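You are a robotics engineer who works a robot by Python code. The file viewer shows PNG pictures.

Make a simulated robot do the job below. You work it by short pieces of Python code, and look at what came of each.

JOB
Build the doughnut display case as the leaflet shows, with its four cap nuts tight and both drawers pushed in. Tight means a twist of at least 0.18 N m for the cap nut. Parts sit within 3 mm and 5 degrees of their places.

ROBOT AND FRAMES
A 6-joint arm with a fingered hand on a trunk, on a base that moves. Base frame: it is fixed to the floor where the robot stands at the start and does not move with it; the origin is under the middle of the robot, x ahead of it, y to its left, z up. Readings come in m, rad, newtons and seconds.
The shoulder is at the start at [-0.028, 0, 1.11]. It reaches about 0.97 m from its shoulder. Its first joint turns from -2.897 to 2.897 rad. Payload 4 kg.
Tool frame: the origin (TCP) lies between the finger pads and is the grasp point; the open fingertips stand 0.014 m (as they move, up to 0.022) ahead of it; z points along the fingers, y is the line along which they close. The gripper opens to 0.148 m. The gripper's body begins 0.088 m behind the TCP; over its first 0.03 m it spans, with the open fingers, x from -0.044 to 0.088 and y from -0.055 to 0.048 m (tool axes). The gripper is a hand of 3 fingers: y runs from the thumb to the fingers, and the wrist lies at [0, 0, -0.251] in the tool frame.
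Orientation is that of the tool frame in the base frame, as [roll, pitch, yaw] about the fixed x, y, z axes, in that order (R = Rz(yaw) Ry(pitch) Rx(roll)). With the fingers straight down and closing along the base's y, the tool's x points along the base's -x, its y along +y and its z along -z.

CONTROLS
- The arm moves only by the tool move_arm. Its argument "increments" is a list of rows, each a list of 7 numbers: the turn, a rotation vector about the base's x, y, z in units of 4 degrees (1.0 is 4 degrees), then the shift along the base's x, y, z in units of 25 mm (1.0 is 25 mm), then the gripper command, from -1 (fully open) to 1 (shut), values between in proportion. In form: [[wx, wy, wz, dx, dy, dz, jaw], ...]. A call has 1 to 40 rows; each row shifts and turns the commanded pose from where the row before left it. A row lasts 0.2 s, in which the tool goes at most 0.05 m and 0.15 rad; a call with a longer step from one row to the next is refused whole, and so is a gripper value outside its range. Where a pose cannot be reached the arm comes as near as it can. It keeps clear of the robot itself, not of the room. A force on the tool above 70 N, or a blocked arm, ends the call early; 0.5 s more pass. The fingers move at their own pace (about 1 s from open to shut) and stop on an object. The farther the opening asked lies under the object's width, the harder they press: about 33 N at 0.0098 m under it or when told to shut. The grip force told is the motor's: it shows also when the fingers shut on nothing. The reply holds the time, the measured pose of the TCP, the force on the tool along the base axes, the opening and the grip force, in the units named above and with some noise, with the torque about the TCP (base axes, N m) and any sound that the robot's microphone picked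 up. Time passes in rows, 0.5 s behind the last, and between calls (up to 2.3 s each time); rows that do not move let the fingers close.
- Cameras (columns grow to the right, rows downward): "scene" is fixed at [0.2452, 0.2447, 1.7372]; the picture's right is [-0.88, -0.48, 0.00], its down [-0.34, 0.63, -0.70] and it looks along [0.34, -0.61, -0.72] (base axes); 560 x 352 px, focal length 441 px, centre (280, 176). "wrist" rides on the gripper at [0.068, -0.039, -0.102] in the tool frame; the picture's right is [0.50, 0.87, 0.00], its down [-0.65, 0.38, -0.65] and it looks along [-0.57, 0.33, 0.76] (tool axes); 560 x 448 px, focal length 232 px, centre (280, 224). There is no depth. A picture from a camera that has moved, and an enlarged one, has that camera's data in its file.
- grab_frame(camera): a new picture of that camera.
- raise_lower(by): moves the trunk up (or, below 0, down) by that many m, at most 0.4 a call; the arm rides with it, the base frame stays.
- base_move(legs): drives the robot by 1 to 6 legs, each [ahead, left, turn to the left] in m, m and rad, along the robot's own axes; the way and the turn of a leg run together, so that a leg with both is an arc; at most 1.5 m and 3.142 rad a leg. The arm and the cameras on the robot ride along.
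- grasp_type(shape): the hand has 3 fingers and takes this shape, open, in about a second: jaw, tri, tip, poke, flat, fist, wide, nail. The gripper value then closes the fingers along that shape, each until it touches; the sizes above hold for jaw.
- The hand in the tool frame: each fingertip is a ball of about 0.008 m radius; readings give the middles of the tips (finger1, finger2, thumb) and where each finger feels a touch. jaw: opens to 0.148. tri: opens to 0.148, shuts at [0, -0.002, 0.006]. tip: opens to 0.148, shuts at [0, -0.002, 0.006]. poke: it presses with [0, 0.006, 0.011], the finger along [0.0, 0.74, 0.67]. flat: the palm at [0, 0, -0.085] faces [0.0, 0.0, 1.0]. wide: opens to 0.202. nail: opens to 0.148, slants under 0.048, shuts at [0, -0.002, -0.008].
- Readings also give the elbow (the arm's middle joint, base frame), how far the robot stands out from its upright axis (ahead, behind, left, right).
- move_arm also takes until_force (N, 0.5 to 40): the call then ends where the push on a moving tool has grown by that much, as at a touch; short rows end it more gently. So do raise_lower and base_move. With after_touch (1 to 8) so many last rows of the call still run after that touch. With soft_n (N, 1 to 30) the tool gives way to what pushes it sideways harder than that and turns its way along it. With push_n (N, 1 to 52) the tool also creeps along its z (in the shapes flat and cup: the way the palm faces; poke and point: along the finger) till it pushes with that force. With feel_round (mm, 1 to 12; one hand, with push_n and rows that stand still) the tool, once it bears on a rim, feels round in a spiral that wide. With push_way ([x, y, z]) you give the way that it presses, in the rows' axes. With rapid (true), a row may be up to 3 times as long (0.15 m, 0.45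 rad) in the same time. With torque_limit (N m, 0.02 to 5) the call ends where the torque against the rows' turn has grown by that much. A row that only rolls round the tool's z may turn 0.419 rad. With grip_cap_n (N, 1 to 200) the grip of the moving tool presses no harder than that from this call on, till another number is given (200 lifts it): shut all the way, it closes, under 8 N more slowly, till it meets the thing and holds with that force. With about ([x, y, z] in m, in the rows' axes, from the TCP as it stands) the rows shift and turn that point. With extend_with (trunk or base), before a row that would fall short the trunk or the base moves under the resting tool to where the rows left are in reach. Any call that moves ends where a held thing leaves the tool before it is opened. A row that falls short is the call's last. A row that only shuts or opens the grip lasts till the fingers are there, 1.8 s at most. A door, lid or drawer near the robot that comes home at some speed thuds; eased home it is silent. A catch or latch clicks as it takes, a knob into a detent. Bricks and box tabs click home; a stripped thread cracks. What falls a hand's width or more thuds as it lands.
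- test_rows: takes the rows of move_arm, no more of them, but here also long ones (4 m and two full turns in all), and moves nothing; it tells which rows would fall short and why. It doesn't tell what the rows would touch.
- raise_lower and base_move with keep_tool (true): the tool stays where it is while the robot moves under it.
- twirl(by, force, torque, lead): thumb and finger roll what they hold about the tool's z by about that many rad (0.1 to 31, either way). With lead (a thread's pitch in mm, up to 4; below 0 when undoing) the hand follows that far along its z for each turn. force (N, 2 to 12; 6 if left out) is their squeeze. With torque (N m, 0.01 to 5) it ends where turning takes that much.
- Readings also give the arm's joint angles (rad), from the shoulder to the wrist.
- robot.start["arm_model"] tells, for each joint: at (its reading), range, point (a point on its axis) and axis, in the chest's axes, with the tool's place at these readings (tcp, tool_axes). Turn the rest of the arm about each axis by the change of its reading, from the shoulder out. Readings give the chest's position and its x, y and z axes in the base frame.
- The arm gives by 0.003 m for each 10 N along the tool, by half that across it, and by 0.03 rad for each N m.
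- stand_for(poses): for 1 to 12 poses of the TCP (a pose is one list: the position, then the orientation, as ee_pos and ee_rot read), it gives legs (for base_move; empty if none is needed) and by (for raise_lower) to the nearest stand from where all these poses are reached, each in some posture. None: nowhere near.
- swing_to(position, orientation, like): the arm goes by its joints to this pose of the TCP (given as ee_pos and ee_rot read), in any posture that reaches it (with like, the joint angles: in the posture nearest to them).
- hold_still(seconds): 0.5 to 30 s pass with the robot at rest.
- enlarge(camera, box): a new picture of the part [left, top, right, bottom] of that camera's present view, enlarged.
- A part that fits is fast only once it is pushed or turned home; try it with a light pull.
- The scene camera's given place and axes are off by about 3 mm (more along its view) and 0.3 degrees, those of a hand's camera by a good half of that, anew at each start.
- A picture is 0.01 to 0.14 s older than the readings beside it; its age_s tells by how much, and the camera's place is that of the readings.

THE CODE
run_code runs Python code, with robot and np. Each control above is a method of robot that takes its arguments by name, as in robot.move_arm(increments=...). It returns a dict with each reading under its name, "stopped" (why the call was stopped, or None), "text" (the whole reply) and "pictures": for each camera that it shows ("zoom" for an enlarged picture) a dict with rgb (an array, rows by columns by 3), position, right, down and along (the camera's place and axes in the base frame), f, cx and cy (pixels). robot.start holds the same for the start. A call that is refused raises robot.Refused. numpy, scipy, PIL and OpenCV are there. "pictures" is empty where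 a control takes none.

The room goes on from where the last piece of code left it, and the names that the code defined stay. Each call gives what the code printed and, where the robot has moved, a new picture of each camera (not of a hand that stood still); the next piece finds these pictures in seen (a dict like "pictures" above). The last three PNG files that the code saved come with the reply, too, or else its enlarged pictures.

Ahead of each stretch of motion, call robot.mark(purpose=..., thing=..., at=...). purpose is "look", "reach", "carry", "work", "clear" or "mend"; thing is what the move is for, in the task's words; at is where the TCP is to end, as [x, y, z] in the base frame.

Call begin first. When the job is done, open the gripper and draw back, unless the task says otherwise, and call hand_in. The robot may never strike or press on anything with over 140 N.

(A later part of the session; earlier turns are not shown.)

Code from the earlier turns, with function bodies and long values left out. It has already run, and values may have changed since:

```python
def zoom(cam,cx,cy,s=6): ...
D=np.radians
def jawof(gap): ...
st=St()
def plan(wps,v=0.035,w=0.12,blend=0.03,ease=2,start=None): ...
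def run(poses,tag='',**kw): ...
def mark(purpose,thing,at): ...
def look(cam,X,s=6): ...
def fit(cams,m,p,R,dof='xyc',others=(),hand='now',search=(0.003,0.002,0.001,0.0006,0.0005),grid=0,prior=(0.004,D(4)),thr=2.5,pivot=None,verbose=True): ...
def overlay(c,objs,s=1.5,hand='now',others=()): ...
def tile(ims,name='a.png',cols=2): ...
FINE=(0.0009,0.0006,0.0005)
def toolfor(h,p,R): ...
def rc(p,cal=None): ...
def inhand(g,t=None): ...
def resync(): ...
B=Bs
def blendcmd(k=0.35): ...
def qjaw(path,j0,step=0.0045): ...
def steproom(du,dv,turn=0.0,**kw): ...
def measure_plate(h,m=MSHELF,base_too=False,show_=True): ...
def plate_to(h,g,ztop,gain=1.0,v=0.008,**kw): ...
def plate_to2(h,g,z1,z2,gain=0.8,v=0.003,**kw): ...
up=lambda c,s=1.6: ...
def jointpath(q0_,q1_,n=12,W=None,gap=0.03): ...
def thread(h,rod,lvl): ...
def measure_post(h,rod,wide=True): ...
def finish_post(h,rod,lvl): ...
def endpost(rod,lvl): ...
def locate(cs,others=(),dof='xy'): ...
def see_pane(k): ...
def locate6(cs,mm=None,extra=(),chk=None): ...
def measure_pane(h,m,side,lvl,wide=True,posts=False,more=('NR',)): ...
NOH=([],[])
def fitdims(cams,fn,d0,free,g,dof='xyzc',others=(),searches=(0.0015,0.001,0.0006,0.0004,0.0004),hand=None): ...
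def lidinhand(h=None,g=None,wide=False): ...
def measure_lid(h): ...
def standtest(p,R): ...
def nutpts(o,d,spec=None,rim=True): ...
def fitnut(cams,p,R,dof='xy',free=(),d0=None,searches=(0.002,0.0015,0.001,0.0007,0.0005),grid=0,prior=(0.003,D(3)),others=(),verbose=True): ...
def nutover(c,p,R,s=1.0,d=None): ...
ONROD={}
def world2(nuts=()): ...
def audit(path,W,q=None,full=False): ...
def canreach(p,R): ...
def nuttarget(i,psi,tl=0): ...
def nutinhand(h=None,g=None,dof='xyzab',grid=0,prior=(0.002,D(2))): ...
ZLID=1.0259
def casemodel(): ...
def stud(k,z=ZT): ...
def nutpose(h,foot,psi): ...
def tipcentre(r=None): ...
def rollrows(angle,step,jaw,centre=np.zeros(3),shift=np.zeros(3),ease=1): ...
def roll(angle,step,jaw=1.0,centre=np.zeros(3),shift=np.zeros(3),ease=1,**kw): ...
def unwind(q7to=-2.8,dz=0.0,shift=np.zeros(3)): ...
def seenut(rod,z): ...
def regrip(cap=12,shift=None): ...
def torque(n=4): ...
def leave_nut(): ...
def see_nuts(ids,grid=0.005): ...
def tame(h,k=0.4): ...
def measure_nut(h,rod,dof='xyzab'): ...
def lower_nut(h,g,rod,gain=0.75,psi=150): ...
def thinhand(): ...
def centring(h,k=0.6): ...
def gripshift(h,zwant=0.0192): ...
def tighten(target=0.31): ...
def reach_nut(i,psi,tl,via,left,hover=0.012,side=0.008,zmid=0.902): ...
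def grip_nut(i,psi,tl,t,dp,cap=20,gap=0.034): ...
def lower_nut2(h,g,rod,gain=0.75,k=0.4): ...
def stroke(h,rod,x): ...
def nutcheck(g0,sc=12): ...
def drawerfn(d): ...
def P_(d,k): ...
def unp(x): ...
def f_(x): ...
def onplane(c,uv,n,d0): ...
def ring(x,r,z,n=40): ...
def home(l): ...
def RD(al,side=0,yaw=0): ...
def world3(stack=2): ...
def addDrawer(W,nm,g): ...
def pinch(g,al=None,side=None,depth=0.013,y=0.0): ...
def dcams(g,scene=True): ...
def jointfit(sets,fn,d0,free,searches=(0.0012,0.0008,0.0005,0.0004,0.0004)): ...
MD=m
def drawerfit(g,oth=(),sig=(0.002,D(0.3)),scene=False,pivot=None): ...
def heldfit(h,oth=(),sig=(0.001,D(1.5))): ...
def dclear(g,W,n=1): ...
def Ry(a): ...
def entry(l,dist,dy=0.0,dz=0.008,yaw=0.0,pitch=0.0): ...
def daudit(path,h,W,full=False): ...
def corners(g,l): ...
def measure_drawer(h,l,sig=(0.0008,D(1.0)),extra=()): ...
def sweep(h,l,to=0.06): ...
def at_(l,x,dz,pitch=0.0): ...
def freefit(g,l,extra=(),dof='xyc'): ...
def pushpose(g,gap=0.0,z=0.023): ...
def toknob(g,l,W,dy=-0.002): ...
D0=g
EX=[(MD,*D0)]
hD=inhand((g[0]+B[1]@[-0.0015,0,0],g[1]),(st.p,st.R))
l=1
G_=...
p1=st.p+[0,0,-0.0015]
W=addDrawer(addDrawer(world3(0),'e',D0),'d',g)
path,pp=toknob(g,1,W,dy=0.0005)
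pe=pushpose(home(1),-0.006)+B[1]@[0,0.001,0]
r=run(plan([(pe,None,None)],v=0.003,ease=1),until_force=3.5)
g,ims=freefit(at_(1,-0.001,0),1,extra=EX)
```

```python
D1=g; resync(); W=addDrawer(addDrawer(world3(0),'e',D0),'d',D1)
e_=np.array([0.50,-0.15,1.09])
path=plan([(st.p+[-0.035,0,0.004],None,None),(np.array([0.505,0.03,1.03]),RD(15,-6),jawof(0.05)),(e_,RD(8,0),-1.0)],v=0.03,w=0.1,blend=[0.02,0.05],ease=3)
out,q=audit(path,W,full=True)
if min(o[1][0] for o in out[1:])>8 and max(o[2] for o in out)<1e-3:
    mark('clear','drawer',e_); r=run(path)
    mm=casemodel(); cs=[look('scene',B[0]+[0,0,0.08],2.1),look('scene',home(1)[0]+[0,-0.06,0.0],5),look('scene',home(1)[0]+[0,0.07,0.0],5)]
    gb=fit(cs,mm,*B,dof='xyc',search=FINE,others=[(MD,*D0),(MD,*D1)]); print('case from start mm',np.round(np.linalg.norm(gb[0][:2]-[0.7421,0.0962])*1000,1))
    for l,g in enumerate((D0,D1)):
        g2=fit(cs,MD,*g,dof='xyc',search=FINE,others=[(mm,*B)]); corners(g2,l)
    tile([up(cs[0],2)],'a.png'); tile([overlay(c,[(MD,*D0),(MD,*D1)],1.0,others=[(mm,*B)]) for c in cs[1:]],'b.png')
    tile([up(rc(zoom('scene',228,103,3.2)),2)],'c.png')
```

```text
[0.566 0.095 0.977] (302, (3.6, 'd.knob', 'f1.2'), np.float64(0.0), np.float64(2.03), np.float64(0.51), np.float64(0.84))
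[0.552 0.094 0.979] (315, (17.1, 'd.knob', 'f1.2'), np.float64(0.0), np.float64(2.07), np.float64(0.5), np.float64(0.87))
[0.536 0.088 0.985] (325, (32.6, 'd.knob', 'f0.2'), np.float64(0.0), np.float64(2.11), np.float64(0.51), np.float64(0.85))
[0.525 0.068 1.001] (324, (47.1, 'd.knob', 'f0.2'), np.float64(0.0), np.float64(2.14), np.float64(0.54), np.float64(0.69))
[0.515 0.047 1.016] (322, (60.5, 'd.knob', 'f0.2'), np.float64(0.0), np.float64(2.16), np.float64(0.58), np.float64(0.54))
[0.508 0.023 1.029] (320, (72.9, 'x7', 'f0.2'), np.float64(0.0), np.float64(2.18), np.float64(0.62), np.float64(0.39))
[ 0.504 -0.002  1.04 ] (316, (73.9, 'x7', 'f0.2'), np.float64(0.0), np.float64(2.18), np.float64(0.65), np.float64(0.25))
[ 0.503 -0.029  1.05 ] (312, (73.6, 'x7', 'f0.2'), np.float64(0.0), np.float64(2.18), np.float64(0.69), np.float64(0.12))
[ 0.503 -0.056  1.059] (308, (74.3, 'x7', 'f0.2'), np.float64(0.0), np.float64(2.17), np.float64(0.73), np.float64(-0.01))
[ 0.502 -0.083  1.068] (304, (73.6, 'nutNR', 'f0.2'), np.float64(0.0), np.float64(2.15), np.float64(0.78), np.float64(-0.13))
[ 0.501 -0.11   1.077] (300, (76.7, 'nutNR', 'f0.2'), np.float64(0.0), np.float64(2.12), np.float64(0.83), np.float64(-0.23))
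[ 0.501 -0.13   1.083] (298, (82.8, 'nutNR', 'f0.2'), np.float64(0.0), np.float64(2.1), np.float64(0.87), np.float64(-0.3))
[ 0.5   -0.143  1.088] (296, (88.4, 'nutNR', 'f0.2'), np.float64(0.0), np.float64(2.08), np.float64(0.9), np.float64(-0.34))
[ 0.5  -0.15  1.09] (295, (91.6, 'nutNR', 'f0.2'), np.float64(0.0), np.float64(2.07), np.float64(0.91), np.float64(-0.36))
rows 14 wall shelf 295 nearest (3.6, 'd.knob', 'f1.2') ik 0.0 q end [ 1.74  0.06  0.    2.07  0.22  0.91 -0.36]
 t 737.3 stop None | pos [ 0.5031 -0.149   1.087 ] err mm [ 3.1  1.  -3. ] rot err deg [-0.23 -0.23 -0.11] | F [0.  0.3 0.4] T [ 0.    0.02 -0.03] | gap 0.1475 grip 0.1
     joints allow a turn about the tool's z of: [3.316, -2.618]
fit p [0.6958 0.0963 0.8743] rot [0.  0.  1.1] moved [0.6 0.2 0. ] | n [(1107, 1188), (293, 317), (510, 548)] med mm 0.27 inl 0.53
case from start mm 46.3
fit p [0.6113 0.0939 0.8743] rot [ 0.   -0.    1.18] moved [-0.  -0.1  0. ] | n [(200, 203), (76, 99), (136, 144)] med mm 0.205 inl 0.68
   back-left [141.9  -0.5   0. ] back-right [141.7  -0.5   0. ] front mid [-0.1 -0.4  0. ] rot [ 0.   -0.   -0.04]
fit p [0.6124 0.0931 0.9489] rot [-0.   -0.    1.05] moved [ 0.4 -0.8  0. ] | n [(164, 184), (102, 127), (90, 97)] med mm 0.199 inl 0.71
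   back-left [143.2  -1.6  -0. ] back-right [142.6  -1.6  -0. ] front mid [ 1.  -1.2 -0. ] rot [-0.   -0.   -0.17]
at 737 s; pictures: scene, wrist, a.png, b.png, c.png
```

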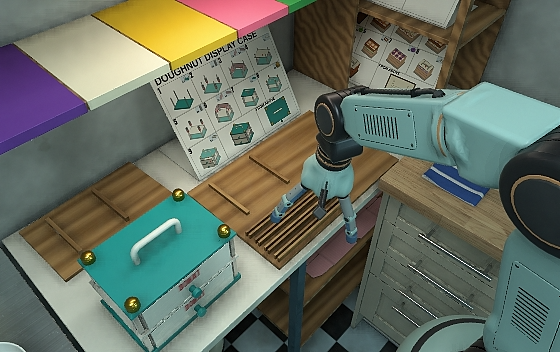

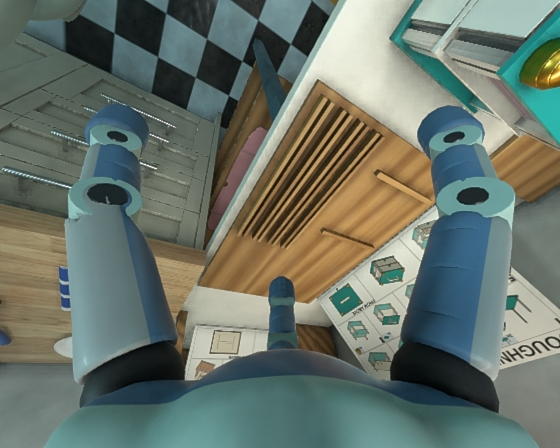

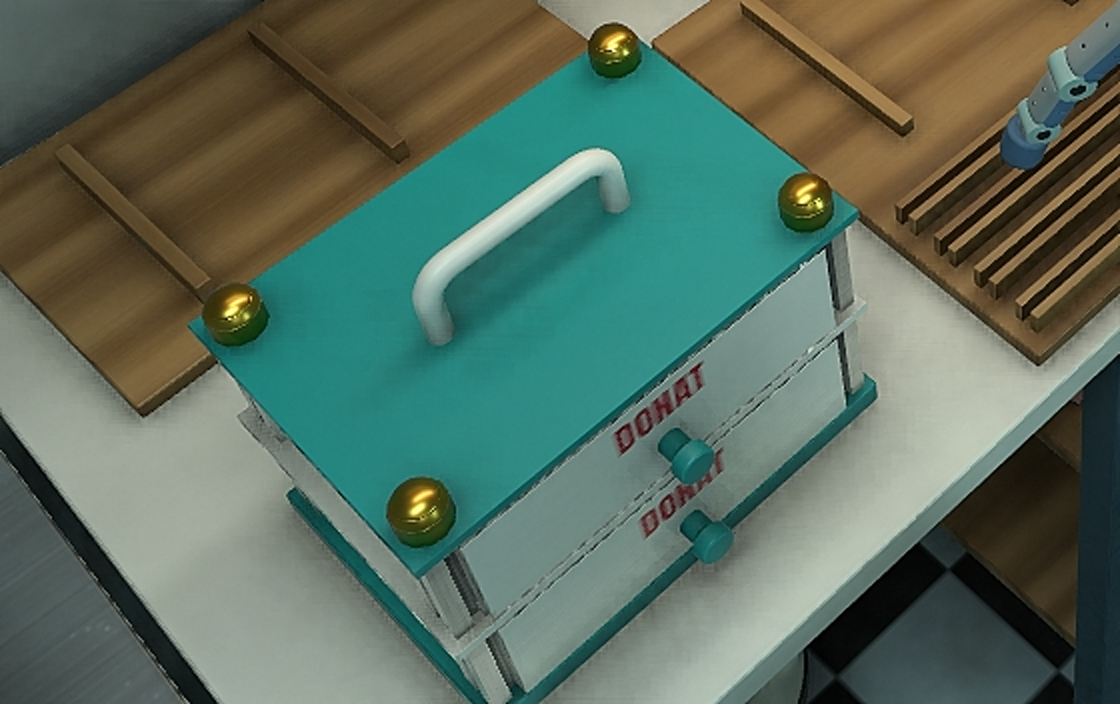

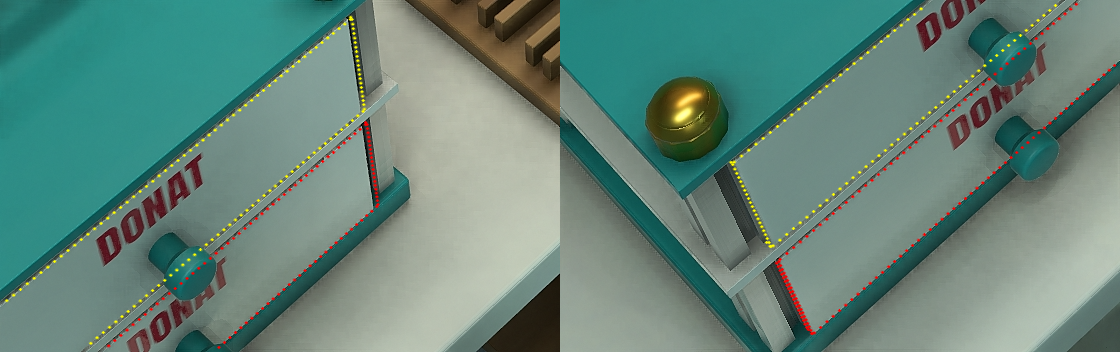

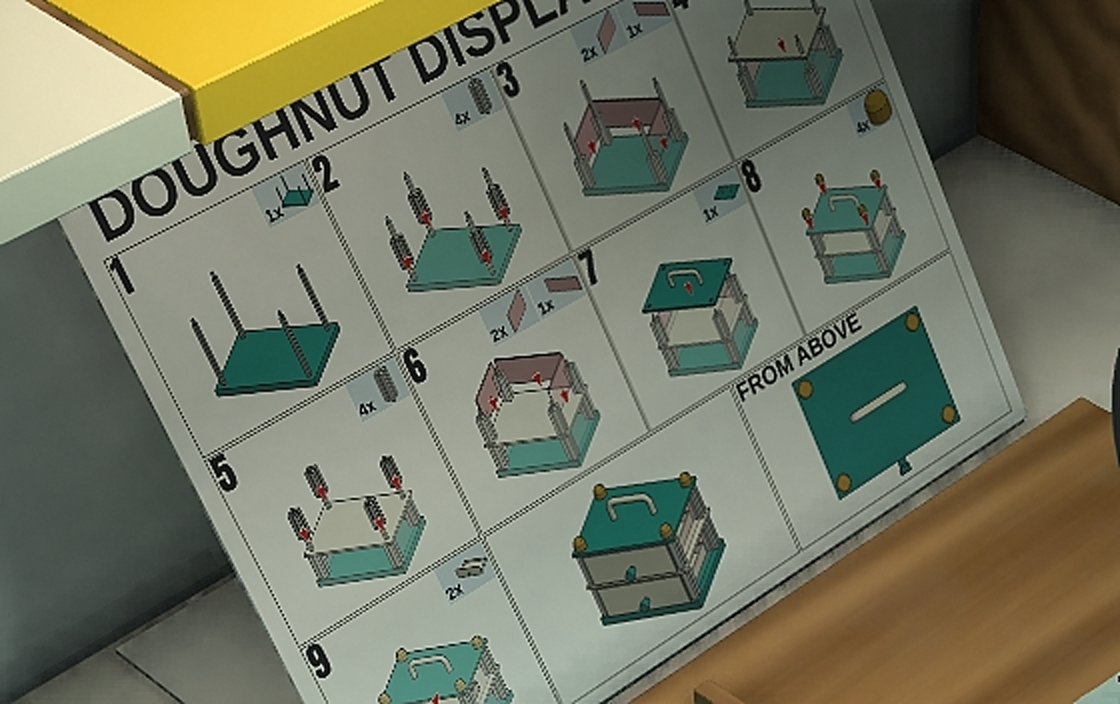

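```python
ims=[]
for k in ('NL','NR','FL','FR'):
    c=look('scene',stud(k,ZLID+0.008),12); c['hand']=NOH
    p,R,_=fitnut([c],stud(k,ZLID),np.eye(3),dof='z',searches=(0.0015,0.001,0.0006,0.0004),verbose=False); print(k,'above lid mm',round((p[2]-ZLID)*1000,2),'torque',ONROD[k]); ims.append(nutover(c,p,R))
tile(ims)
```

```text
NL above lid mm -0.44 torque 0.32
NR above lid mm -0.31 torque 0.34
FL above lid mm -0.04 torque 0.405
FR above lid mm -0.16 torque 0.28
at 737 s; pictures: a.png
```

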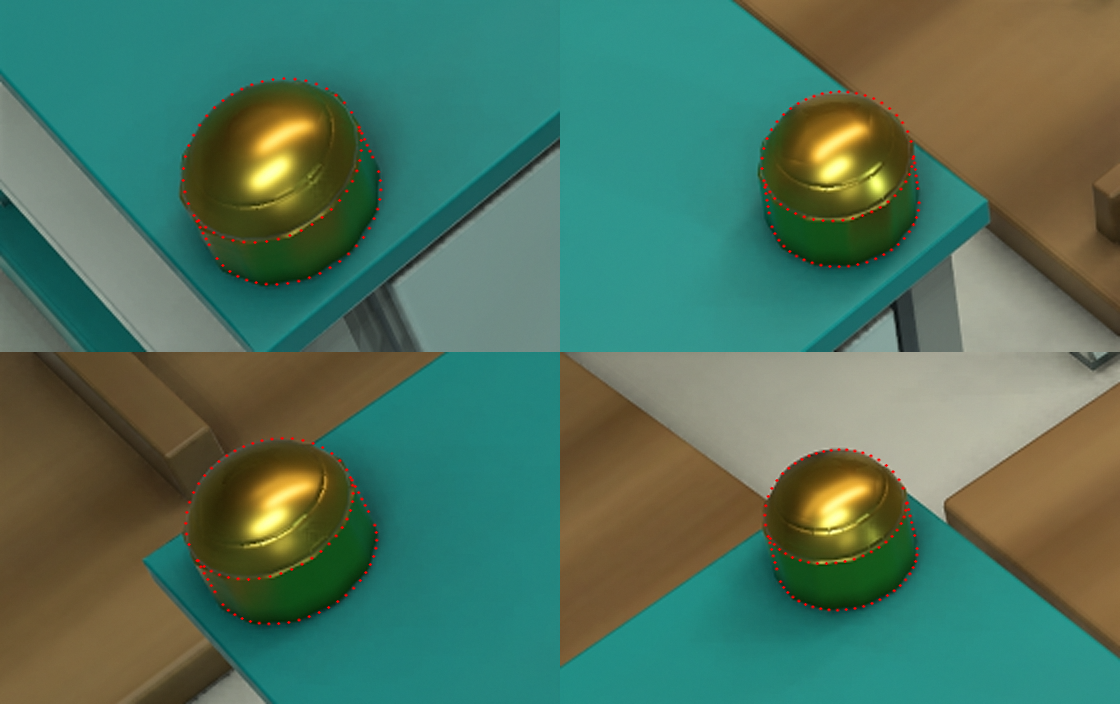

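Request:
hand_in()

```text
Handed in.
```

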